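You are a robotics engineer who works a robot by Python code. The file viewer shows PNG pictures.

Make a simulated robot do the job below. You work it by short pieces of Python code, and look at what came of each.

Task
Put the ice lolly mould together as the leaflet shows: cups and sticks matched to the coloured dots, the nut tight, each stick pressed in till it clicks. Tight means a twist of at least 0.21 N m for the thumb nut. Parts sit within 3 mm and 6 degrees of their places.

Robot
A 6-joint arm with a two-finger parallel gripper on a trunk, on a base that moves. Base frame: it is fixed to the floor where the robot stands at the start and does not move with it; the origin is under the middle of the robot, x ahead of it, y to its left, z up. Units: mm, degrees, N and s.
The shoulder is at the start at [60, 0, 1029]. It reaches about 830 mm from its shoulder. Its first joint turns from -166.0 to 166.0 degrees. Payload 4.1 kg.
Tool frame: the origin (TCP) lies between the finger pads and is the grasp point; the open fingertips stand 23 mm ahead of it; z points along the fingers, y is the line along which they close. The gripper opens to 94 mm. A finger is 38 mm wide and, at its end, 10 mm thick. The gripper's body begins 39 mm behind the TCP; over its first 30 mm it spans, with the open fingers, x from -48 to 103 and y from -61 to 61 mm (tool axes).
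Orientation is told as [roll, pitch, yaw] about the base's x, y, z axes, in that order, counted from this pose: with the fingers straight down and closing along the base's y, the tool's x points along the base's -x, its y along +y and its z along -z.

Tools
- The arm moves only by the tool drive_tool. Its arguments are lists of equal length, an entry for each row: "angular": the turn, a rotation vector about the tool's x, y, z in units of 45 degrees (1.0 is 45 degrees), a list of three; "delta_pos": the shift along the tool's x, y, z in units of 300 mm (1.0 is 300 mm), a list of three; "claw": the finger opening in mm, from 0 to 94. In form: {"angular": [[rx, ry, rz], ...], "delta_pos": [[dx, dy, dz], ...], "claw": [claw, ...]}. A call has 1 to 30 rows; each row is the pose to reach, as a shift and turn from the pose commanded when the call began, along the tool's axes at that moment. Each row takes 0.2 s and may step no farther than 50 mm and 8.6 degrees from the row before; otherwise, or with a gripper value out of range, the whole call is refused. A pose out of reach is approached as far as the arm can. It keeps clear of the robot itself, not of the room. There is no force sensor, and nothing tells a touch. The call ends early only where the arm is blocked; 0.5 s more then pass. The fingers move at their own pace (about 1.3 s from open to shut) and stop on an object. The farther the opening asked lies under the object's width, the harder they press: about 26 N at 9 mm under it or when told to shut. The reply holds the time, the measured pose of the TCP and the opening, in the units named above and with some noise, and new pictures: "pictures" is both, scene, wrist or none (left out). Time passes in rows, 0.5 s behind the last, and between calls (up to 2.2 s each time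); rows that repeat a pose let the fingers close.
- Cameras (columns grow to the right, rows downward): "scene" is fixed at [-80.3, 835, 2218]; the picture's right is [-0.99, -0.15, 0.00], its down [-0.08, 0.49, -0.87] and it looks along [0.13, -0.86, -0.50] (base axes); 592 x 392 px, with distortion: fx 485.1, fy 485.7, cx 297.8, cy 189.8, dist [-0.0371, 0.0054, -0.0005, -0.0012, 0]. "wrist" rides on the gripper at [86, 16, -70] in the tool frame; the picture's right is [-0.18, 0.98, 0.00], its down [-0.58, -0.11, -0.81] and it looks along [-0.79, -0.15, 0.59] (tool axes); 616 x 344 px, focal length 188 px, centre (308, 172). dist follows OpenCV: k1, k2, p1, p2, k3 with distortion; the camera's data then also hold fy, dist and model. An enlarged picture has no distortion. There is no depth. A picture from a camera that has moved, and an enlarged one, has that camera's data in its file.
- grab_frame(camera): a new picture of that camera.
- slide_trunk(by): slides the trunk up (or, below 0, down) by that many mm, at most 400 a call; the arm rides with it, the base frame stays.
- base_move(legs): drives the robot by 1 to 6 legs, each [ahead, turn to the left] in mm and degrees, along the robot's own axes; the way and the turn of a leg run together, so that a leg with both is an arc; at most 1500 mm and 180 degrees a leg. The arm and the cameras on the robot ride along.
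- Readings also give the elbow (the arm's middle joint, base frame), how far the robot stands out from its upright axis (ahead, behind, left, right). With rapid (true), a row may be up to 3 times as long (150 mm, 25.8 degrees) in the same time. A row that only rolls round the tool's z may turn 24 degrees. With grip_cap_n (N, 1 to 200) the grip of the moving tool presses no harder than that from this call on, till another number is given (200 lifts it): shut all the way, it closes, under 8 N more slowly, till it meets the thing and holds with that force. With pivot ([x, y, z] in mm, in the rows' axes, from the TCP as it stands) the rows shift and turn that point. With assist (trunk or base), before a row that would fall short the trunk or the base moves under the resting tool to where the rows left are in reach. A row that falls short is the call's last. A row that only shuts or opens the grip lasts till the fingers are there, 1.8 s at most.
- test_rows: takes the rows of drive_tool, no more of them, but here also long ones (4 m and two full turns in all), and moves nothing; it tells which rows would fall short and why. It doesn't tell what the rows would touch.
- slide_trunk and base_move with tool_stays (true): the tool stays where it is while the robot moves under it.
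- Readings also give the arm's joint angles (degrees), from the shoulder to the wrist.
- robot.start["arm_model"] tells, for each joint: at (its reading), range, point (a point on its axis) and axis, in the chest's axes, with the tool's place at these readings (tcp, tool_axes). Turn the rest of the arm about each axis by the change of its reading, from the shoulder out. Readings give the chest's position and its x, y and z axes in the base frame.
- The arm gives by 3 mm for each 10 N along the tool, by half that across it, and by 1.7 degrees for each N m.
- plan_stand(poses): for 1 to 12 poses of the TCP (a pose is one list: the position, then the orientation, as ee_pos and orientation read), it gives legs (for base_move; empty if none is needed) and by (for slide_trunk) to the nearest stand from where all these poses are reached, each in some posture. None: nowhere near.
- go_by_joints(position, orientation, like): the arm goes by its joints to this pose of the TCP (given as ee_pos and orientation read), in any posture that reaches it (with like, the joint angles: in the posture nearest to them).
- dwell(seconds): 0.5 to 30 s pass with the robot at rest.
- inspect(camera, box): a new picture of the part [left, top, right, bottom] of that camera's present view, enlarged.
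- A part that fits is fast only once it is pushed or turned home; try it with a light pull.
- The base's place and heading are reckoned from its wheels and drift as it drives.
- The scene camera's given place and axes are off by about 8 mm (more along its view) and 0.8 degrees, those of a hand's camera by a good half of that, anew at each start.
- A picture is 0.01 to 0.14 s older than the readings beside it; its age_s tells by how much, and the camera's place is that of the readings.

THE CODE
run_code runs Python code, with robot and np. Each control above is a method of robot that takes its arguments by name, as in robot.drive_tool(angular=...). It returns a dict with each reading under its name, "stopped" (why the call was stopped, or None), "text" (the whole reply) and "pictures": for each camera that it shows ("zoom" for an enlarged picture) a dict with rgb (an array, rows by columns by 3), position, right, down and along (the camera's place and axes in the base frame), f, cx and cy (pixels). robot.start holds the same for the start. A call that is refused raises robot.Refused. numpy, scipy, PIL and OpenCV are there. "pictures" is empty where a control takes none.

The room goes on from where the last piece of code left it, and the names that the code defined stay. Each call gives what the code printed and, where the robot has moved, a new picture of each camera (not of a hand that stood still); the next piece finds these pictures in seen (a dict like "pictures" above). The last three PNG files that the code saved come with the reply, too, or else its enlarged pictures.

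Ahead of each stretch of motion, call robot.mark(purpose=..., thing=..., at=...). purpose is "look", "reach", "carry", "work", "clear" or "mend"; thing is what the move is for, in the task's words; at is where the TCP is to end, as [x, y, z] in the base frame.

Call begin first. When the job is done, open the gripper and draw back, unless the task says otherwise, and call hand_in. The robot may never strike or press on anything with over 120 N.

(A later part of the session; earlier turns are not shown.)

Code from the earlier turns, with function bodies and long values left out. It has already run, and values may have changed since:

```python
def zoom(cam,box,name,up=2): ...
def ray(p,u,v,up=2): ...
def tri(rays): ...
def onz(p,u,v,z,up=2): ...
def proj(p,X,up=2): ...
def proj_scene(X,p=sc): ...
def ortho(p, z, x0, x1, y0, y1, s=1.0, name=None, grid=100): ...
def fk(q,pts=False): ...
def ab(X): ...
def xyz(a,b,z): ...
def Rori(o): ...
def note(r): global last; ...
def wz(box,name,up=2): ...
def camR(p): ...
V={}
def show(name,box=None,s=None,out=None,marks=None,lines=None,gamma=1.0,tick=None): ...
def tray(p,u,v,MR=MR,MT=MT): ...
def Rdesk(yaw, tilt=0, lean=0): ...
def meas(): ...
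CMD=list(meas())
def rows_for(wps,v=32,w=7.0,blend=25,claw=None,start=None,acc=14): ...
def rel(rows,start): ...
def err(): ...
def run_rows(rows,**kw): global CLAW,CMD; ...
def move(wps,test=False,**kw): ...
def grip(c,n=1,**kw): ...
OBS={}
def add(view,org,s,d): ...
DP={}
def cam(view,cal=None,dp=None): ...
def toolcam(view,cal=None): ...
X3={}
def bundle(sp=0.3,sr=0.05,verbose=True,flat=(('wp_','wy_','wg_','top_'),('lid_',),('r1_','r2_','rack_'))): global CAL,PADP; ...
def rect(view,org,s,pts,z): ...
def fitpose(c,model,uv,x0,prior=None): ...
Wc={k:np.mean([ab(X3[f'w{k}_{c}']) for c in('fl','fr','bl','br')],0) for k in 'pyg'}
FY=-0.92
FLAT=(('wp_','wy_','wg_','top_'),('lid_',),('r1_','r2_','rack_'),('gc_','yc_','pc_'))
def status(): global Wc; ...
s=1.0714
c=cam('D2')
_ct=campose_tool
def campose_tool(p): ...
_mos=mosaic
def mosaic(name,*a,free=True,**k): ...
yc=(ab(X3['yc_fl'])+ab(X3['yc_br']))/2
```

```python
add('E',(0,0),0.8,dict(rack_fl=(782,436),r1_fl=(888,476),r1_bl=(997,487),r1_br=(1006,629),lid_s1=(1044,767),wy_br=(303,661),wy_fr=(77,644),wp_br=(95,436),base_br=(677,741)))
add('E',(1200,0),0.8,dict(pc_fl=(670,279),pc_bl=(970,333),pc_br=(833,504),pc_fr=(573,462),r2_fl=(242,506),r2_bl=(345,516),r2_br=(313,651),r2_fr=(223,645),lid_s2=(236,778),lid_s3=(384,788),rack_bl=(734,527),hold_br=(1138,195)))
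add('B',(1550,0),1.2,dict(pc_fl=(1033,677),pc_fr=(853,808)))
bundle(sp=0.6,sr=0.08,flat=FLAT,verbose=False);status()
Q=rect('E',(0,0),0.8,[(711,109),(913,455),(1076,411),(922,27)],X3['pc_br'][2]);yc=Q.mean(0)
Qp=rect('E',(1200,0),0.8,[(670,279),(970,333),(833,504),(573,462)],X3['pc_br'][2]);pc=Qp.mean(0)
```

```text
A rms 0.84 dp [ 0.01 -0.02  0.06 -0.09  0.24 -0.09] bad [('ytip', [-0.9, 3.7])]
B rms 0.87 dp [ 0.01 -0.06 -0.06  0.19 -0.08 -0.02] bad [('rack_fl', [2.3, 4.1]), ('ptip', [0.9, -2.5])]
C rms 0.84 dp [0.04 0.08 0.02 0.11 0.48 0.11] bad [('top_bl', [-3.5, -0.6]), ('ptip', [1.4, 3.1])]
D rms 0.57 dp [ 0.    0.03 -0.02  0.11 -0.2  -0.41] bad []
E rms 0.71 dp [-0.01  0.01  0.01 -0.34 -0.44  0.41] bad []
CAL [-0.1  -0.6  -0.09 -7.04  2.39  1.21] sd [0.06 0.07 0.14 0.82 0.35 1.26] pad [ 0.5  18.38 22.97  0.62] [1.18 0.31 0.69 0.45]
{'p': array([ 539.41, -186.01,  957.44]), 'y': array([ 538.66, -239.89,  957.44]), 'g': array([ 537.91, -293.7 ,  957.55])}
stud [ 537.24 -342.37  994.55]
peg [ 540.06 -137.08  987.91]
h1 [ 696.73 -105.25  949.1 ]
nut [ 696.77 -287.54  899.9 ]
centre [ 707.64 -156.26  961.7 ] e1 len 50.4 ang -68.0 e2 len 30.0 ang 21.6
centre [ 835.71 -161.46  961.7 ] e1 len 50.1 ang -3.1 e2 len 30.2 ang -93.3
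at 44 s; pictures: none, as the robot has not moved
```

```python
robot.mark(purpose='reach',thing='yellow cup',at=xyz(yc[0],yc[1],976).tolist())
move([(xyz(yc[0]+1,yc[1]-0.5,1005),Rdesk(-68.3),dict(claw=48,v=24)),(xyz(yc[0]+0.2,yc[1]-0.2,976),Rdesk(-68.2),dict(v=15))])
mosaic('Eg',(220,60,400,200));show('Eg',s=1)
```

```text
t 45.4 pos [588.4, -423.3, 976.2] ab [ 707.57 -157.27  976.2 ] ori [-0.1, 0.0, -91.4] gap 48.0 q [-7.0, 33.7, 0.0, 82.6, -0.1, 63.9, 76.2] stopped None
["joints allow a turn about the tool's z of: [90.0, -240.0]"]
meas ab [ 706.84 -156.23  975.48] err [-1.    0.23 -0.52] [-0.14  0.09  0.13]
shown Eg origin (0, 0) scale 1
at 45 s; pictures: scene, wrist, Eg.png
```

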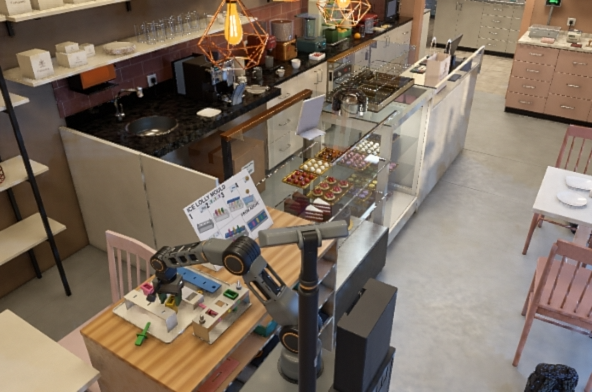

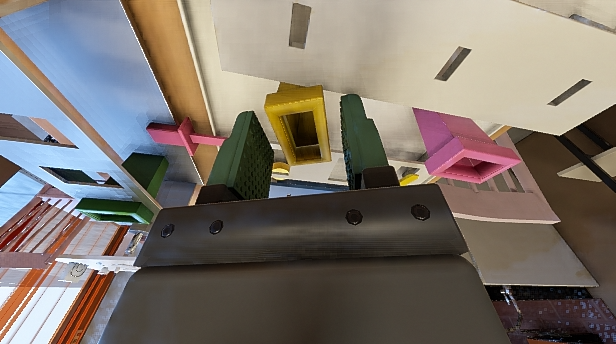

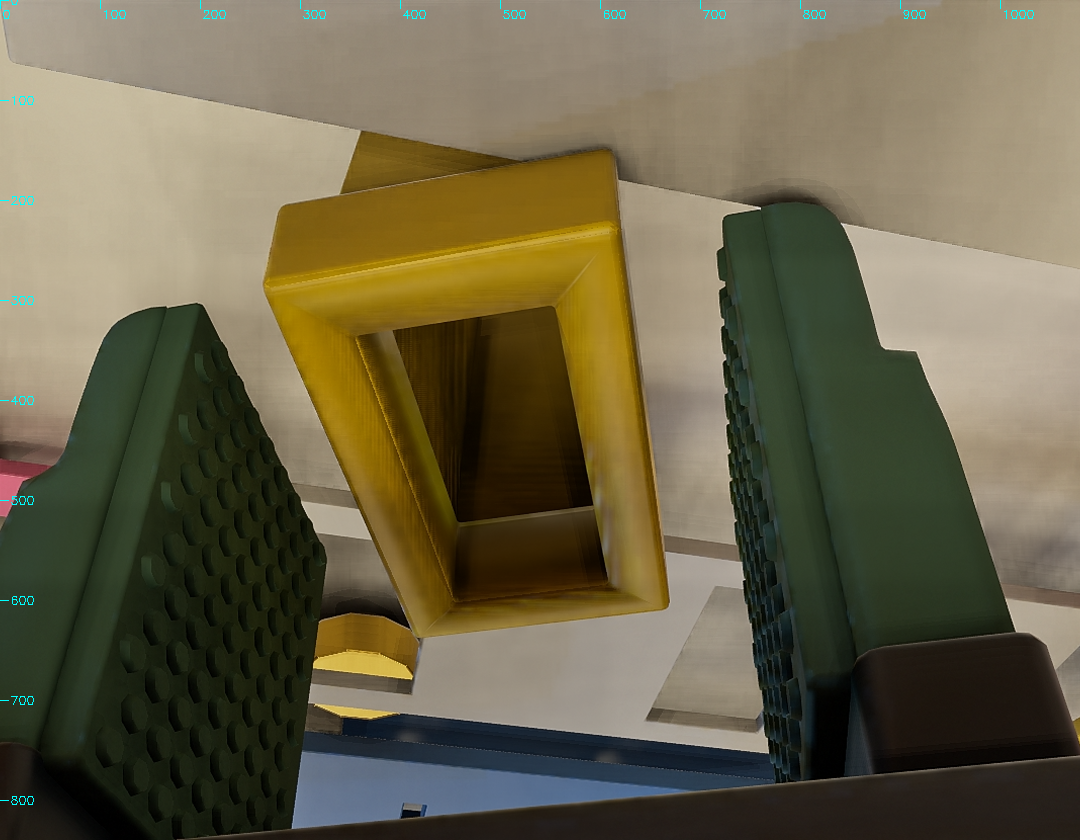

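```python
mosaic('F',(130,0,616,200))
grip(20)
mosaic('Eg2',(220,60,400,200));show('Eg2',s=1);show('F',(800,0,2916,1200),out='F1');show('F',(0,500,900,1200),out='F2')
```

```text
t 46.4 pos [588.5, -423.1, 976.3] ab [ 707.59 -157.05  976.3 ] ori [-0.1, 0.0, -91.4] gap 30.0 q [-7.0, 33.7, 0.0, 82.5, -0.1, 63.9, 76.2] stopped None
["joints allow a turn about the tool's z of: [90.0, -240.0]"]
meas ab [ 706.89 -156.1   975.58] err [-0.94  0.36 -0.42] [-0.14  0.08  0.13]
shown Eg2 origin (0, 0) scale 1
shown F origin (800, 0) scale 0.6144
shown F origin (0, 500) scale 1.2857
at 46 s; pictures: scene, wrist, Eg2.png, F1.png, F2.png
```

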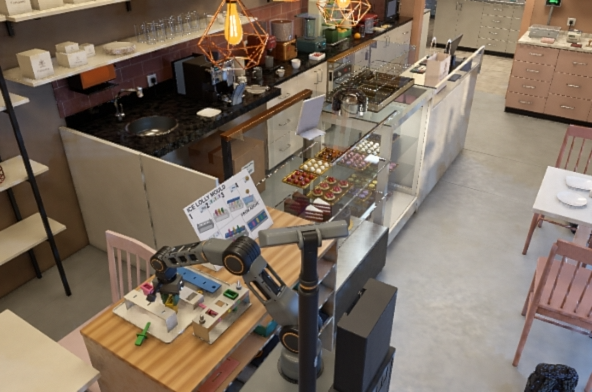

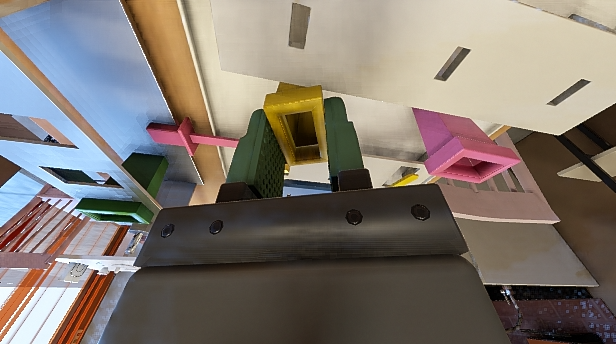

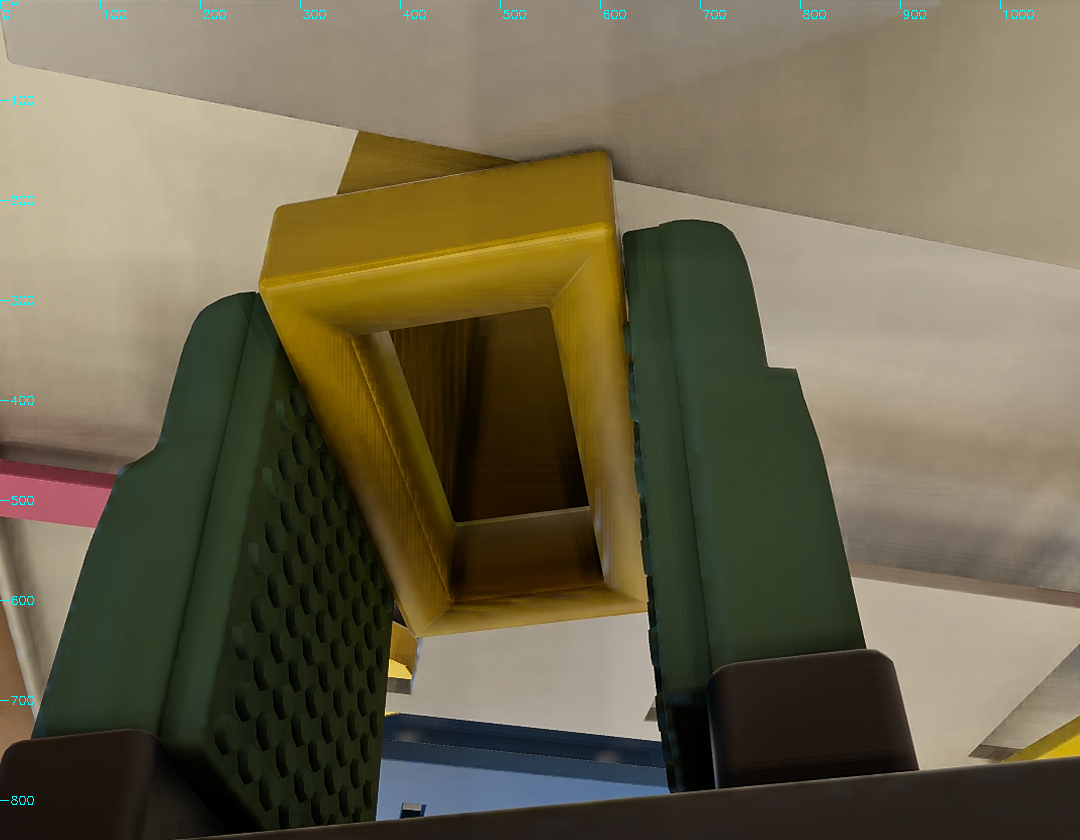

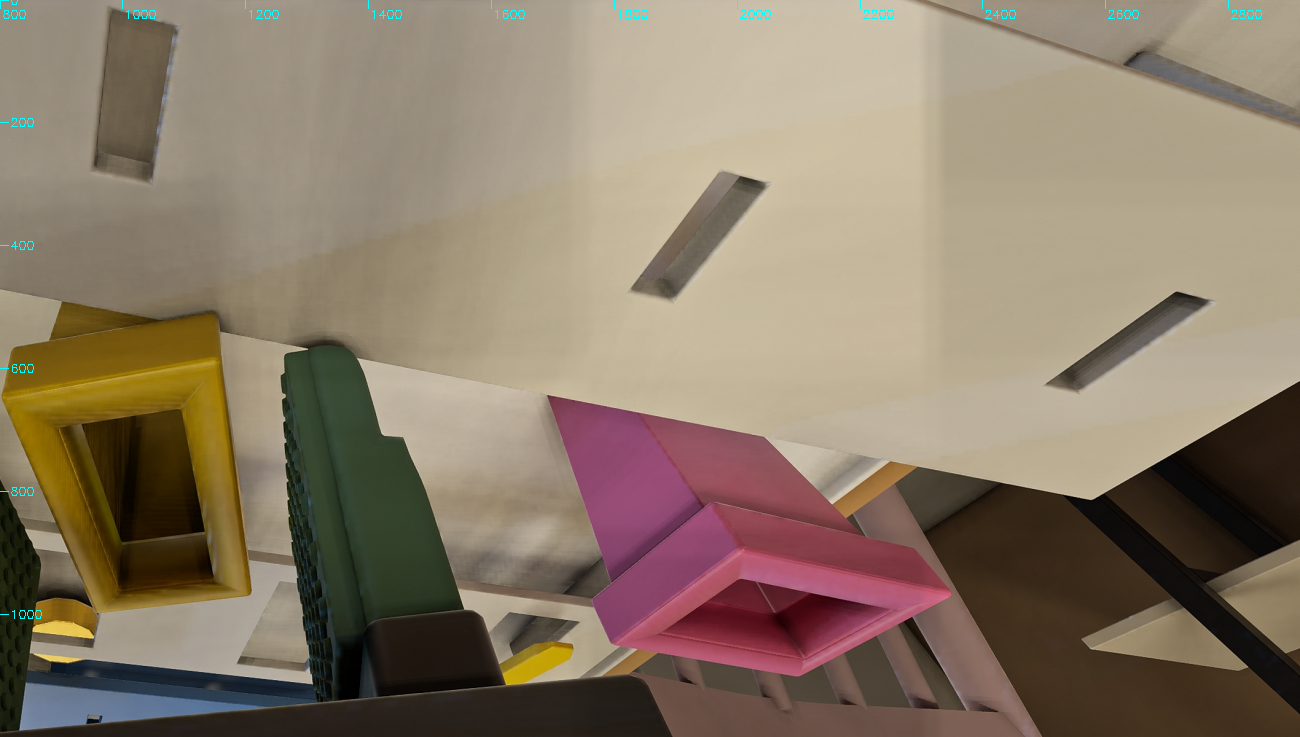

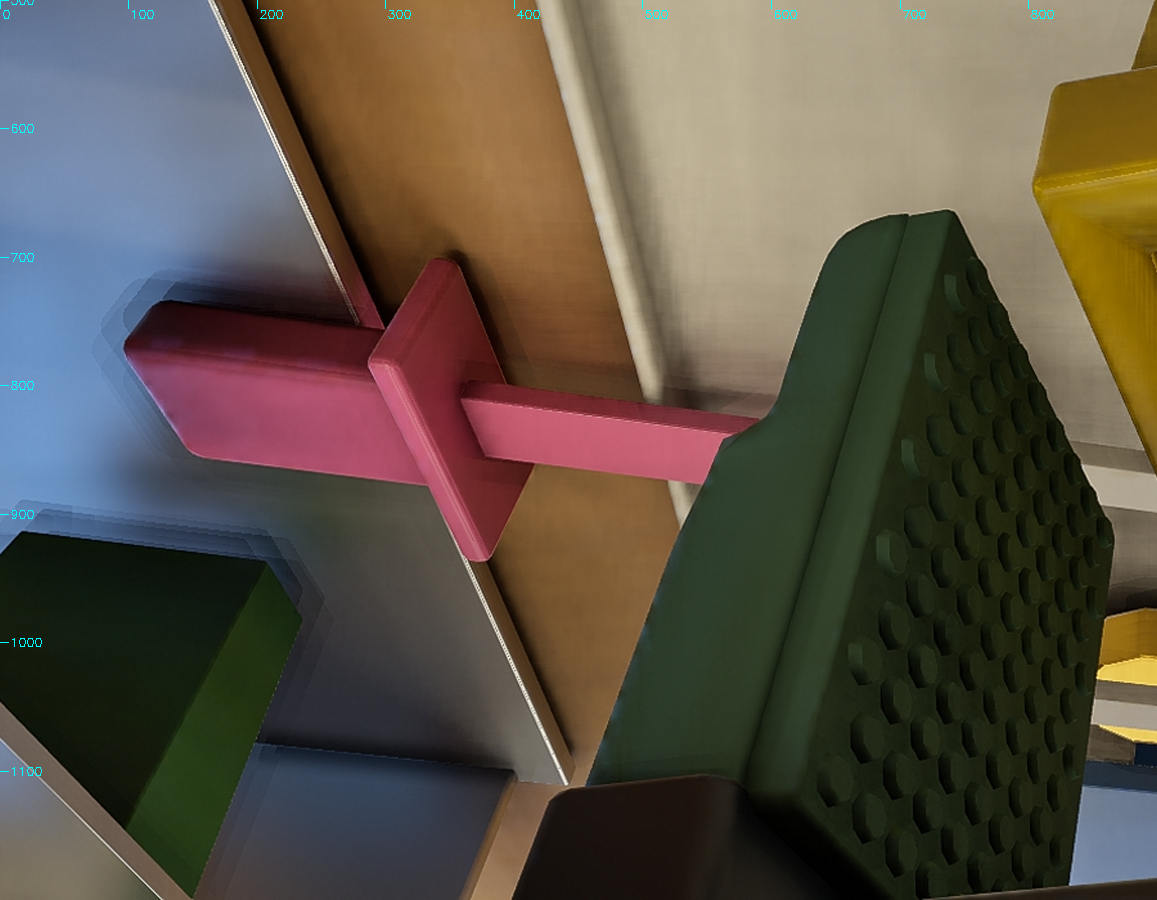

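```python
add('F',(800,0),0.6144,dict(h1=(135,97),pc_fl=(740,548),pc_bl=(951,592),pc_br=(801,676),pc_fr=(611,645),hold_br=(1091,499),r2_fr=(238,664),lid_s1=(94,722)))
del OBS['lid_s1']['F'];del OBS['h1']['F']
add('F',(0,500),1.2857,dict(base_br=(569,784),ph_l=(124,348),ph_r=(193,456),pg_tl=(386,362),pg_tr=(486,560),pg_bl=(455,261),pb_l=(462,399),pb_r=(486,457)))
add('E',(0,0),0.8,dict(ph_l=(387,433),ph_r=(431,505),pg_tl=(516,423),pg_tr=(592,559),pg_bl=(556,378),pb_l=(566,456),pb_r=(586,497)))
add('C',(0,0),0.8,dict(ph_l=(1036,648),ph_r=(1069,689),pg_tr=(1188,686),pb_l=(1154,612),pb_r=(1170,637)))
add('B',(750,0),1,dict(pg_tl=(583,418),pg_tr=(526,552),pb_l=(571,454),pb_r=(553,495)))
bundle(sp=0.6,sr=0.08,flat=FLAT,verbose=False)
for n in X3:
    if n.startswith(('ph_','pg_','pb_','ptip','base_','gbot','hold')):print(n,ab(X3[n]))
print('green cup foot',[ab(onz(cam('F'),u/1.2857,500+v/1.2857,892,1)) for u,v in[(22,531),(268,561),(303,620)]])
for z in (888,892,896):print(z,[ab(onz(cam('E'),u/.8,v/.8,z,1)) for u,v in[(358,573),(487,582),(511,624)]],[ab(onz(cam('F'),u/1.2857,500+v/1.2857,z,1)) for u,v in[(22,531),(268,561),(303,620)]])
```

```text
A rms 0.83 dp [ 0.   -0.04  0.07 -0.11  0.26 -0.09] bad [('ytip', [-0.9, 3.6])]
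B rms 1.03 dp [ 0.03 -0.07 -0.07  0.19 -0.14  0.06] bad [('rack_fl', [2.2, 4.3]), ('pg_tl', [-0.2, -4.5])]
C rms 0.97 dp [0.01 0.09 0.03 0.2  0.44 0.07] bad [('top_bl', [-4.2, -0.6]), ('ptip', [1.3, 2.9]), ('pb_r', [2.6, -0.2])]
D rms 0.58 dp [-0.01  0.01 -0.02  0.18 -0.17 -0.44] bad []
E rms 0.75 dp [-0.    0.01  0.01 -0.31 -0.52  0.47] bad []
F rms 0.75 dp [ 0.04  0.03 -0.01 -0.16  0.12 -0.07] bad []
CAL [-0.1  -0.59 -0.08 -6.92  2.41  1.19] sd [0.06 0.07 0.13 0.76 0.34 1.25] pad [ 0.62 18.38 22.97  0.63] [1.14 0.31 0.69 0.45]
ptip [ 657.89 -243.55  894.09]
gbot_fr [ 636.89 -165.35  883.8 ]
base_bl [ 584.56 -121.39  885.96]
base_fl [ 495.58 -120.48  885.13]
base_br [ 582.83 -358.13  887.33]
hold_br [ 882.14 -131.36  948.75]
ph_l [ 560.49 -234.05  898.43]
ph_r [ 561.06 -253.11  899.49]
pg_tl [ 596.81 -224.51  903.93]
pg_tr [ 598.09 -263.1   903.97]
pg_bl [ 598.19 -224.09  884.02]
pb_l [ 599.63 -237.3   896.76]
pb_r [ 599.61 -248.81  896.7 ]
green cup foot [array([ 520.56, -285.85,  892.  ]), array([ 555.39, -286.32,  892.  ]), array([ 554.91, -302.07,  892.  ])]
888 [array([ 516.35, -289.2 ,  888.  ]), array([ 552.28, -288.69,  888.  ]), array([ 551.25, -305.19,  888.  ])] [array([ 516.  , -291.35,  888.  ]), array([ 551.74, -291.82,  888.  ]), array([ 551.25, -307.99,  888.  ])]
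892 [array([ 520.5 , -285.55,  892.  ]), array([ 555.76, -285.05,  892.  ]), array([ 554.75, -301.24,  892.  ])] [array([ 520.56, -285.85,  892.  ]), array([ 555.39, -286.32,  892.  ]), array([ 554.91, -302.07,  892.  ])]
896 [array([ 524.65, -281.89,  896.  ]), array([ 559.25, -281.41,  896.  ]), array([ 558.26, -297.29,  896.  ])] [array([ 525.13, -280.36,  896.  ]), array([ 559.04, -280.81,  896.  ]), array([ 558.57, -296.15,  896.  ])]
at 46 s; pictures: none, as the robot has not moved
```

```python
s=1.0714
CUPM=[(25,-15,0),(25,15,0),(-25,-15,0),(25,-15,12),(25,15,12)]
xg=fitpose(toolcam('Cg'),CUPM,np.array([(204,303),(589,231),(371,685),(221,213),(584,148)])/s,[0,0,0,0,0,12],prior=np.array([.3,.3,.3,9,9,9]))
xy=fitpose(toolcam('Eg2'),CUPM,np.array([(258,290),(613,224),(415,638),(275,205),(611,149)]),[0,0,0,0,0,12],prior=np.array([.3,.3,.3,9,9,9]))
status()
ta,tb=Wc['y'][0]+xy[3]+0.4,Wc['y'][1]-0.4
robot.mark(purpose='carry',thing='yellow cup',at=xyz(ta,tb,984).tolist())
wp=[(xyz(707.8,-157.5,1050),Rdesk(-68.2)),(xyz(685,-170,1078),Rdesk(-58)),(xyz(546,-237,1078),Rdesk(-4)),(xyz(ta,tb,1062),Rdesk(FY)),(xyz(ta,tb,1000),Rdesk(FY),dict(v=18))]
move(wp)
mosaic('G',(150,0,470,200));show('G',(300,0,1700,1200),s=0.8,out='G1')
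```

```text
pose [ 0.51  0.11  0.33  2.25  0.11 12.17] res 3.2
pose [-0.07  0.36  0.03  1.03  0.41 12.89] res 3.8
{'p': array([ 539.38, -185.94,  957.4 ]), 'y': array([ 538.62, -239.84,  957.41]), 'g': array([ 537.88, -293.68,  957.48])}
stud [ 537.16 -342.32  994.52]
peg [ 540.09 -137.01  987.78]
h1 [ 696.82 -105.15  949.04]
nut [ 696.7  -287.41  899.97]
t 50.2 pos [401.9, -433.1, 1000.1] ab [ 540.02 -239.75 1000.1 ] ori [0.0, 0.3, -24.1] gap 30.0 q [2.9, 3.0, 0.0, 121.9, 0.1, 55.4, -1.2] stopped None
["joints allow a turn about the tool's z of: [170.0, -170.0]"]
meas ab [ 539.09 -240.18 1000.21] err [-0.96  0.06  0.21] [0.1  0.24 0.1 ]
shown G origin (300, 0) scale 0.8
at 50 s; pictures: scene, wrist, G1.png
```

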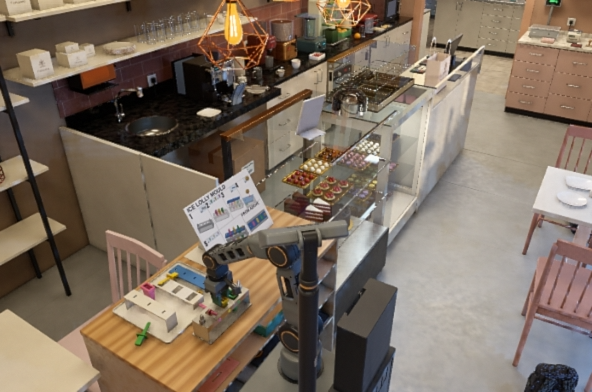

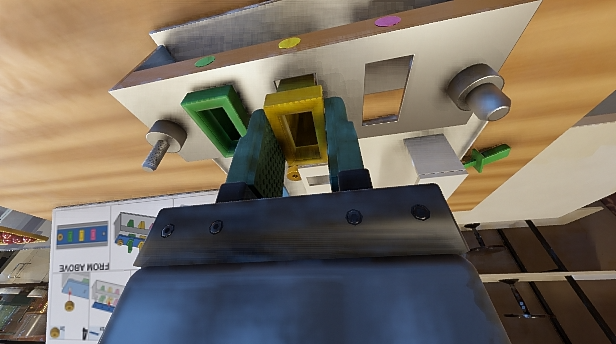

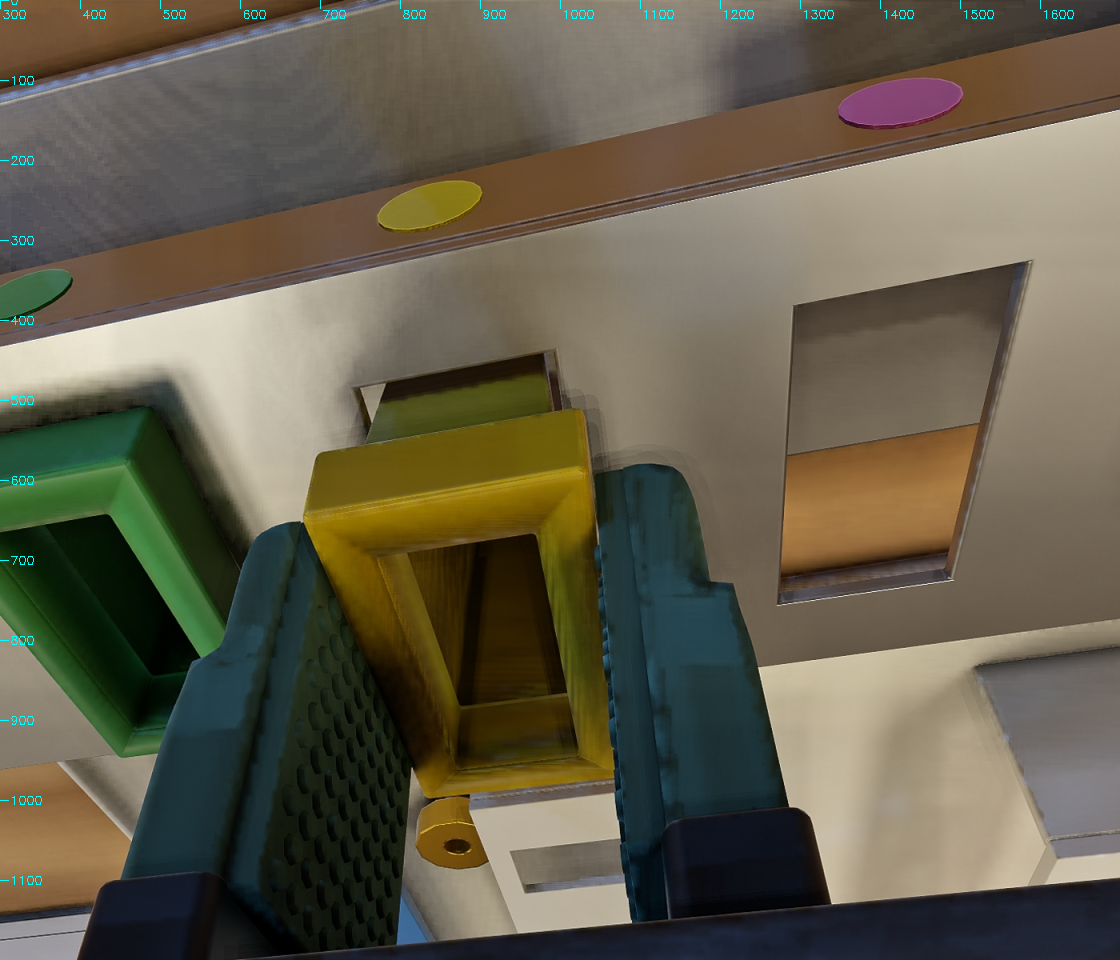

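```python
move([(xyz(ta-0.3,tb-0.9,983.0),Rdesk(FY),dict(v=10))])
robot.mark(purpose='clear',thing='yellow cup',at=xyz(ta,tb,1015).tolist())
grip(41)
robot.mark(purpose='reach',thing='pink cup',at=xyz(pc[0]-2,pc[1],977).tolist())
wp=[(xyz(ta-0.3,tb-0.9,1015),Rdesk(FY)),(xyz(570,-232,1032),Rdesk(-1,2),dict(claw=50)),(xyz(pc[0]-8,pc[1],1022),Rdesk(-3.2,10))]
move(wp,test=True)
move(wp)
mosaic('H',(30,0,560,205));show('H',(0,0,1500,1230),s=0.8,out='H1');show('H',(1300,0,2800,1230),s=0.8,out='H2')
```

```text
t 51.3 pos [400.6, -432.8, 983.5] ab [ 538.7  -239.99  983.5 ] ori [0.1, 0.1, -24.1] gap 30.0 q [3.0, 4.4, 0.0, 123.2, 0.0, 52.5, -1.2] stopped None
["joints allow a turn about the tool's z of: [170.0, -170.0]"]
meas ab [ 538.95 -239.24  984.58] err [-0.8   1.9   1.58] [-0.02  0.15  0.09]
t 52.1 pos [400.5, -433.5, 982.0] ab [ 538.89 -240.67  982.  ] ori [0.1, 0.1, -24.1] gap 40.7 q [3.0, 4.5, 0.0, 123.4, 0.0, 52.3, -1.2] stopped None
["joints allow a turn about the tool's z of: [170.0, -170.0]"]
meas ab [ 538.64 -239.78  983.24] err [-1.1   1.35  0.24] [-0.03  0.11  0.06]
12 rows; every row is in reach
t 55.0 pos [697.2, -473.4, 1023.3] ab [ 827.31 -160.46 1023.3 ] ori [0.0, -9.8, -26.3] gap 49.9 q [-5.6, 53.1, 0.0, 41.5, -1.7, 75.8, 9.8] stopped None
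["joints allow a turn about the tool's z of: [160.0, -180.0]"]
meas ab [ 825.93 -160.34 1022.33] err [-1.78  1.12  0.33] [-0.03  0.29  0.23]
shown H origin (0, 0) scale 0.8
shown H origin (1300, 0) scale 0.8
at 55 s; pictures: scene, wrist, H1.png, H2.png
```

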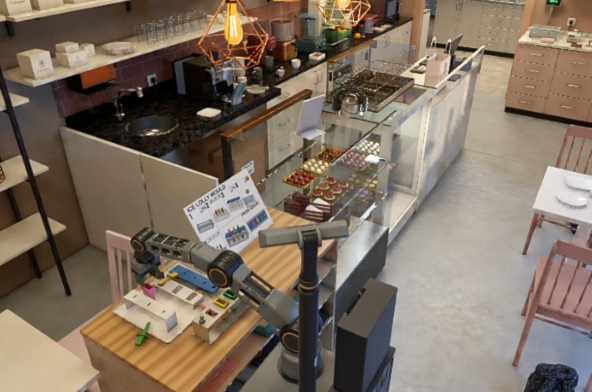

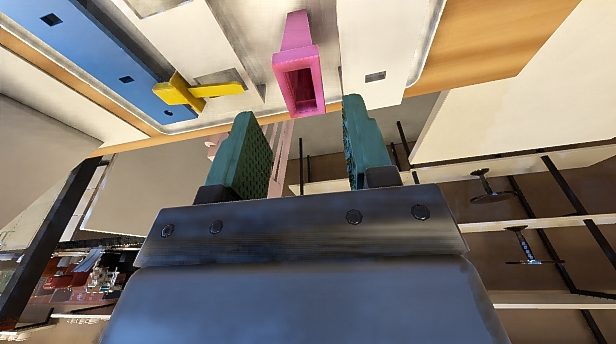

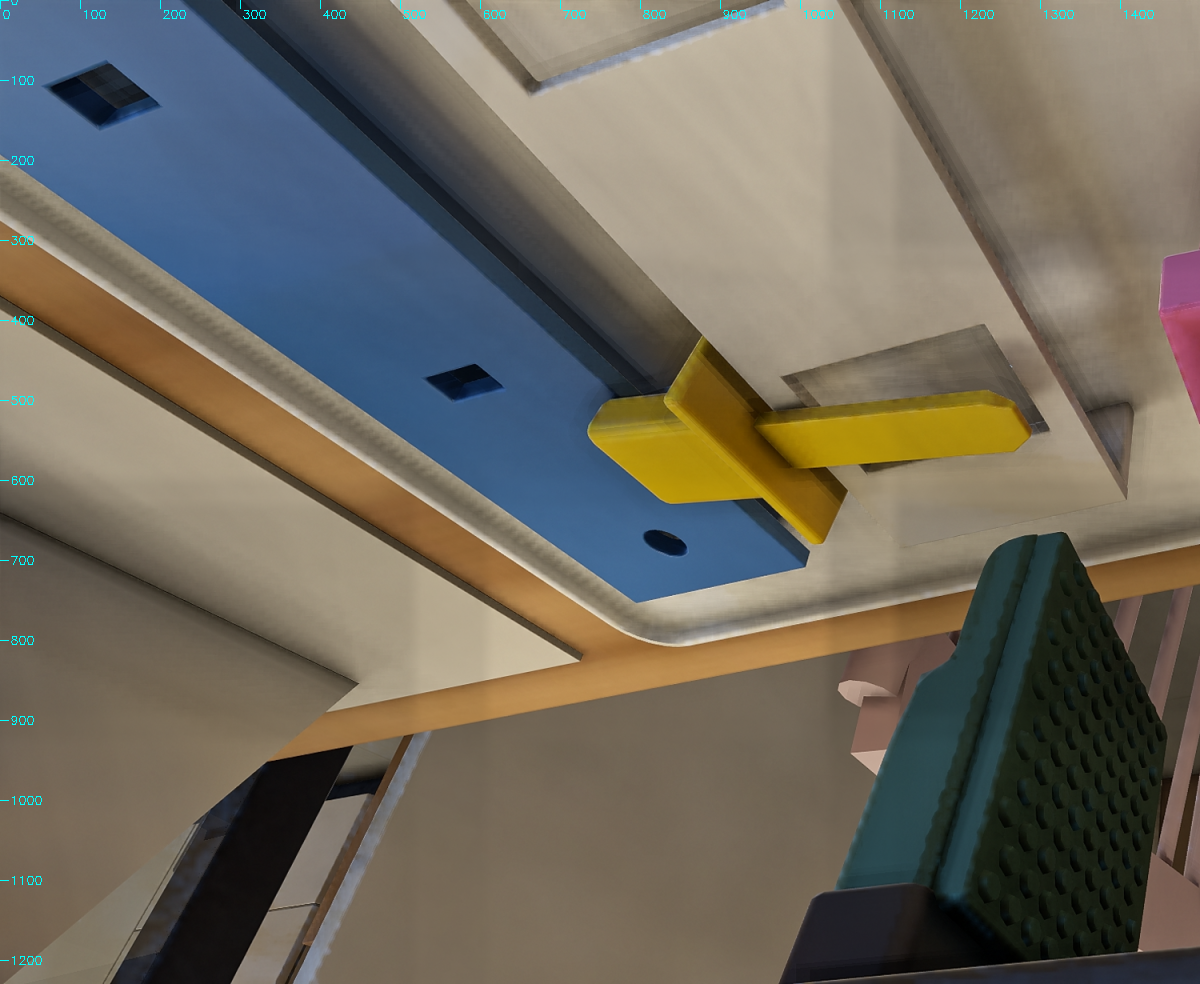

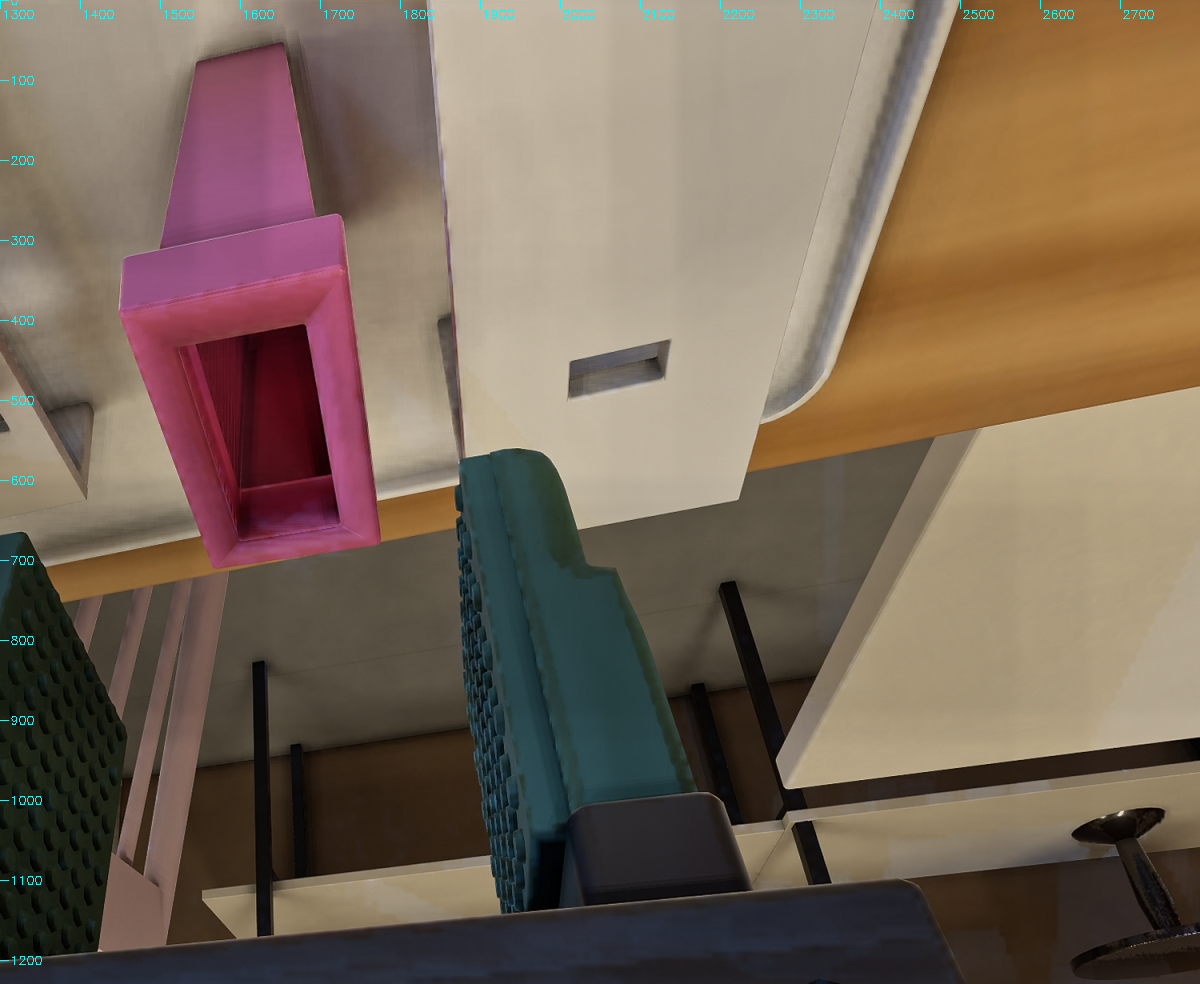

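```python
add('H',(0,0),0.8,dict(lid_s2=(103,95),lid_s3=(464,382),lid_small=(665,543),lid_br=(637,602),lid_bl=(805,566),r2_br=(529,96),rack_bl=(1127,499),r3_fr=(782,377),r3_fl=(984,324),r3_bl=(1049,431),
  yh_f=(589,434),yh_b=(667,503),yg_tf=(670,407),yg_tb=(822,544),yg_bf=(705,340),yg_bb=(847,491),yb_f=(757,425),yb_b=(793,467),ytip=(1027,433)))
add('H',(1300,0),0.8,dict(pc_fr=(120,312),pc_fl=(347,266),pc_bl=(381,544),pc_br=(215,569),h3_fr=(569,362),h3_fl=(671,339),h3_bl=(665,379),h3_br=(568,400),hold_bl=(739,499)))
add('C',(1500,0),0.8,dict(yh_f=(897,573),yh_b=(988,549),yg_tf=(923,509),yg_tb=(1155,438),yg_bf=(886,460),yg_bb=(1114,392),yb_f=(987,451),yb_b=(1052,431),r3_fr=(960,412),r3_fl=(1049,200)))
add('A',(650,600),1.4,dict(yh_f=(635,655),yh_b=(656,680),yg_tb=(760,692),yb_f=(738,636),yb_b=(754,653)))
add('F',(800,0),0.6144,dict(h3_fl=(1177,291),h3_bl=(1217,300),h3_br=(1079,393),h3_fr=(1044,385)))
add('E',(1200,0),0.8,dict(r3_fl=(541,535),r3_bl=(636,544),ytip=(612,568)))
FLAT=(('wp_','wy_','wg_','top_'),('lid_',),('r1_','r2_','r3_','rack_'),('gc_','yc_','pc_'),('h1','h2','h3','hold_'))
bundle(sp=0.6,sr=0.08,flat=FLAT,verbose=False);status()
for n in X3:
    if n.startswith(('yh_','yg_','yb_','ytip','pc_','h3','hold','lid_','rack')):print(n,ab(X3[n]))
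```

```text
A rms 0.83 dp [ 0.01 -0.02  0.06 -0.15  0.28 -0.09] bad [('ytip', [0.9, 4.0])]
B rms 1.06 dp [ 0.05 -0.06 -0.07  0.19 -0.13  0.08] bad [('rack_fl', [2.1, 4.3]), ('pg_tl', [-0.2, -4.5])]
C rms 1.07 dp [ 0.06  0.09 -0.01  0.16  0.35  0.08] bad [('top_bl', [-4.7, -0.6]), ('r2_br', [-0.2, 2.6]), ('ptip', [1.2, 2.9]), ('pb_r', [2.7, -0.2])]
D rms 0.6 dp [-0.02  0.02 -0.03  0.27 -0.12 -0.45] bad []
E rms 0.76 dp [-0.03 -0.02  0.02 -0.37 -0.36  0.64] bad []
F rms 0.81 dp [-0.    0.04 -0.01 -0.15  0.18 -0.07] bad [('pc_br', [-3.1, 0.2])]
H rms 0.97 dp [ 0.02 -0.02  0.04  0.04 -0.2  -0.15] bad [('pc_fl', [-3.2, 0.5]), ('yb_b', [3.5, 0.2])]
CAL [-0.13 -0.63 -0.1  -6.76  2.3   1.39] sd [0.05 0.06 0.1  0.49 0.28 1.14] pad [ 0.84 18.36 22.99  0.57] [1.   0.3  0.69 0.41]
{'p': array([ 539.33, -185.88,  957.23]), 'y': array([ 538.58, -239.79,  957.25]), 'g': array([ 537.85, -293.64,  957.32])}
stud [ 537.13 -342.29  994.35]
peg [ 540.04 -136.97  987.6 ]
h1 [ 696.76 -105.05  948.97]
nut [ 696.71 -287.33  899.88]
lid_fr [ 652.85 -369.64  900.81]
lid_fl [ 650.58 -312.92  901.04]
lid_big [ 667.44 -341.77  900.98]
lid_s1 [ 716.63 -342.17  900.94]
lid_s2 [ 770.78 -342.56  901.  ]
rack_fr [ 661.63 -274.82  913.16]
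rack_fl [ 661.43 -215.14  912.95]
rack_bl [ 880.72 -216.26  913.04]
pc_br [ 860.23 -177.86  961.6 ]
ytip [ 847.83 -221.16  927.06]
lid_br [ 890.54 -370.48  901.05]
lid_bl [ 890.65 -315.44  900.9 ]
lid_s3 [ 824.76 -342.81  901.05]
lid_small [ 873.87 -343.31  901.  ]
pc_fl [ 811.61 -144.97  961.25]
pc_fr [ 809.81 -175.05  961.64]
pc_bl [ 862.15 -147.75  961.02]
hold_br [ 882.15 -131.19  948.7 ]
yh_f [ 835.19 -317.91  912.53]
yh_b [ 854.94 -319.48  911.88]
yg_tf [ 830.98 -290.95  917.7 ]
yg_tb [ 865.63 -283.35  923.78]
yg_bf [ 825.43 -280.14  908.83]
yg_bb [ 860.13 -274.35  915.52]
yb_f [ 839.93 -279.33  916.27]
yb_b [ 849.64 -277.91  918.2 ]
h3_fr [ 843.49 -113.8   948.94]
h3_fl [843.45 -98.4  949.  ]
h3_bl [850.89 -98.28 948.93]
h3_br [ 850.61 -113.8   949.03]
at 55 s; pictures: none, as the robot has not moved
```

```python
robot.mark(purpose='reach',thing='pink cup',at=xyz(834,-161.4,978).tolist())
move([(xyz(834.6,-161.7,977.8),Rdesk(-3.25,10.1),dict(claw=44,v=18))])
p=robot.grab_frame(camera='wrist')['pictures']['wrist']['rgb'].astype(int)
pink=(p[...,0]>140)&(p[...,1]<110)&(p[...,2]>90)&(p[...,0]-p[...,1]>60);pink[:80]=0;pink[180:]=0
ys,xs=np.nonzero(pink);print(xs.mean(),ys.mean(),len(xs))
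if abs(xs.mean()-297)<8:
    grip(20)
mosaic('Hg',(220,60,400,200));show('Hg',s=1)
```

```text
t 56.2 pos [704.3, -476.8, 977.9] ab [ 835.18 -160.79  977.9 ] ori [0.0, -9.8, -26.3] gap 43.6 q [-5.4, 55.8, 0.0, 44.2, -1.7, 70.4, 9.8] stopped None
["joints allow a turn about the tool's z of: [160.0, -180.0]"]
meas ab [ 833.75 -161.53  978.19] err [-0.85  0.17  0.39] [-0.05  0.35  0.17]
296.5070769230769 101.57661538461538 1625
t 56.9 pos [704.2, -476.8, 978.1] ab [ 835.09 -160.83  978.1 ] ori [0.3, -10.2, -26.3] gap 29.9 q [-5.4, 55.2, 0.0, 45.2, -1.5, 69.4, 9.7] stopped None
["joints allow a turn about the tool's z of: [160.0, -180.0]"]
meas ab [ 834.41 -160.52  978.52] err [-0.19  1.18  0.72] [ 0.29 -0.09  0.28]
shown Hg origin (0, 0) scale 1
at 57 s; pictures: scene, wrist, Hg.png
```

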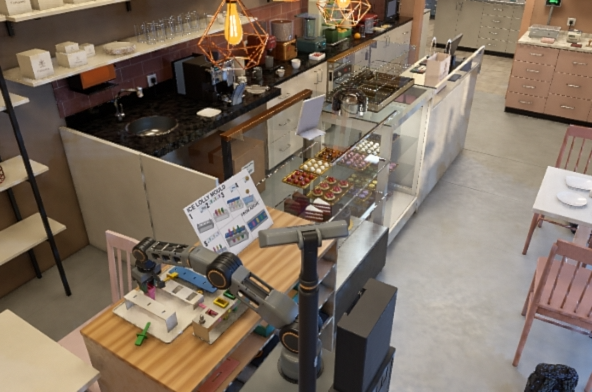

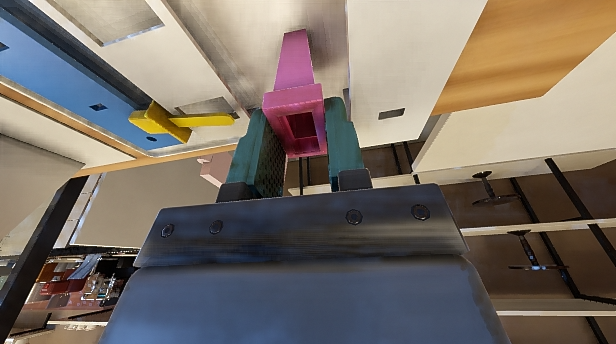

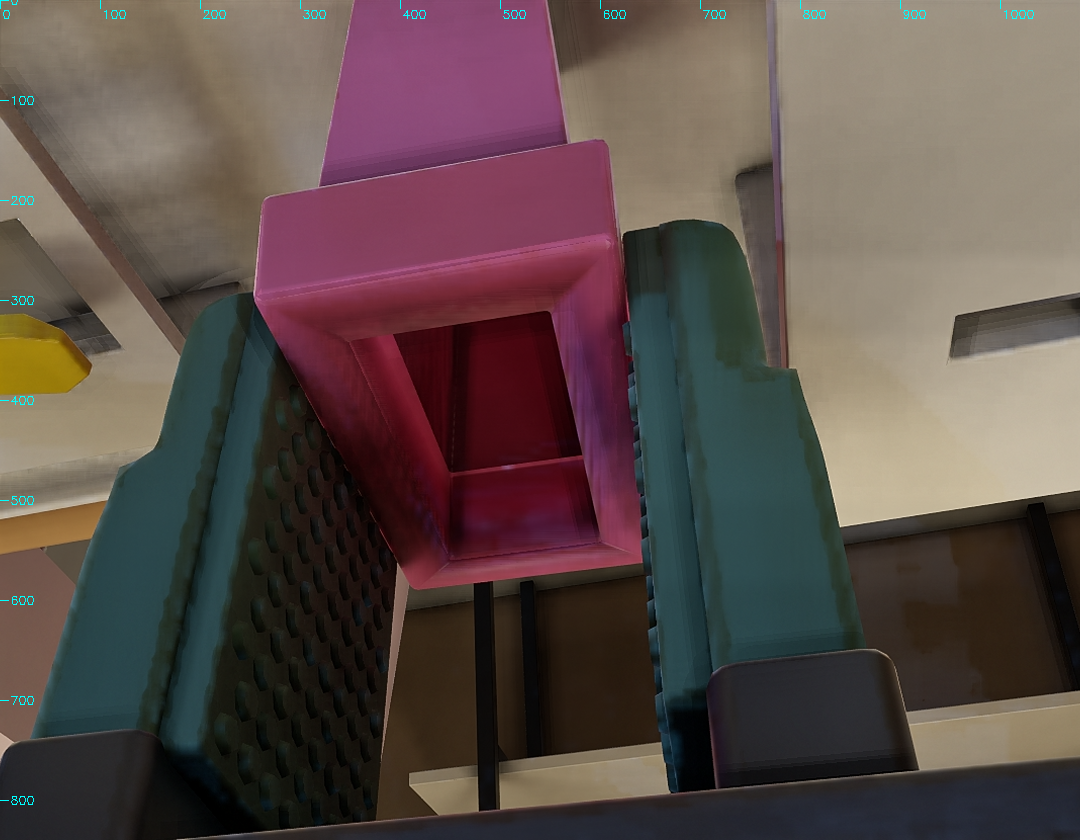

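```python
ta,tb=Wc['p'][0]-1.3+0.3,Wc['p'][1]-0.8
robot.mark(purpose='carry',thing='pink cup',at=xyz(ta,tb,986).tolist())
wp=[(xyz(833,-162.5,1005),Rdesk(-3.25,10.1)),(xyz(740,-175,1078),Rdesk(-2,10.1)),(xyz(546,tb,1080),Rdesk(FY,10.1)),(xyz(ta,tb,1066),Rdesk(FY,10.1)),(xyz(ta,tb,1003),Rdesk(FY,10.1),dict(v=18))]
move(wp,test=True)
move(wp)
mosaic('I',(130,0,470,200));show('I',(400,0,1800,1200),s=0.8,out='I1')
```

```text
17 rows; every row is in reach
t 60.8 pos [420.2, -383.0, 1002.0] ab [ 537.1  -186.49 1002.  ] ori [0.3, -10.1, -24.3] gap 30.0 q [-6.6, -2.4, 0.0, 127.9, -1.8, 44.5, 9.6] stopped None
["joints allow a turn about the tool's z of: [160.0, -180.0]"]
meas ab [ 537.2  -185.38 1002.17] err [-1.13  1.31 -0.83] [ 0.22  0.02 -0.04]
shown I origin (400, 0) scale 0.8
at 61 s; pictures: scene, wrist, I1.png
```

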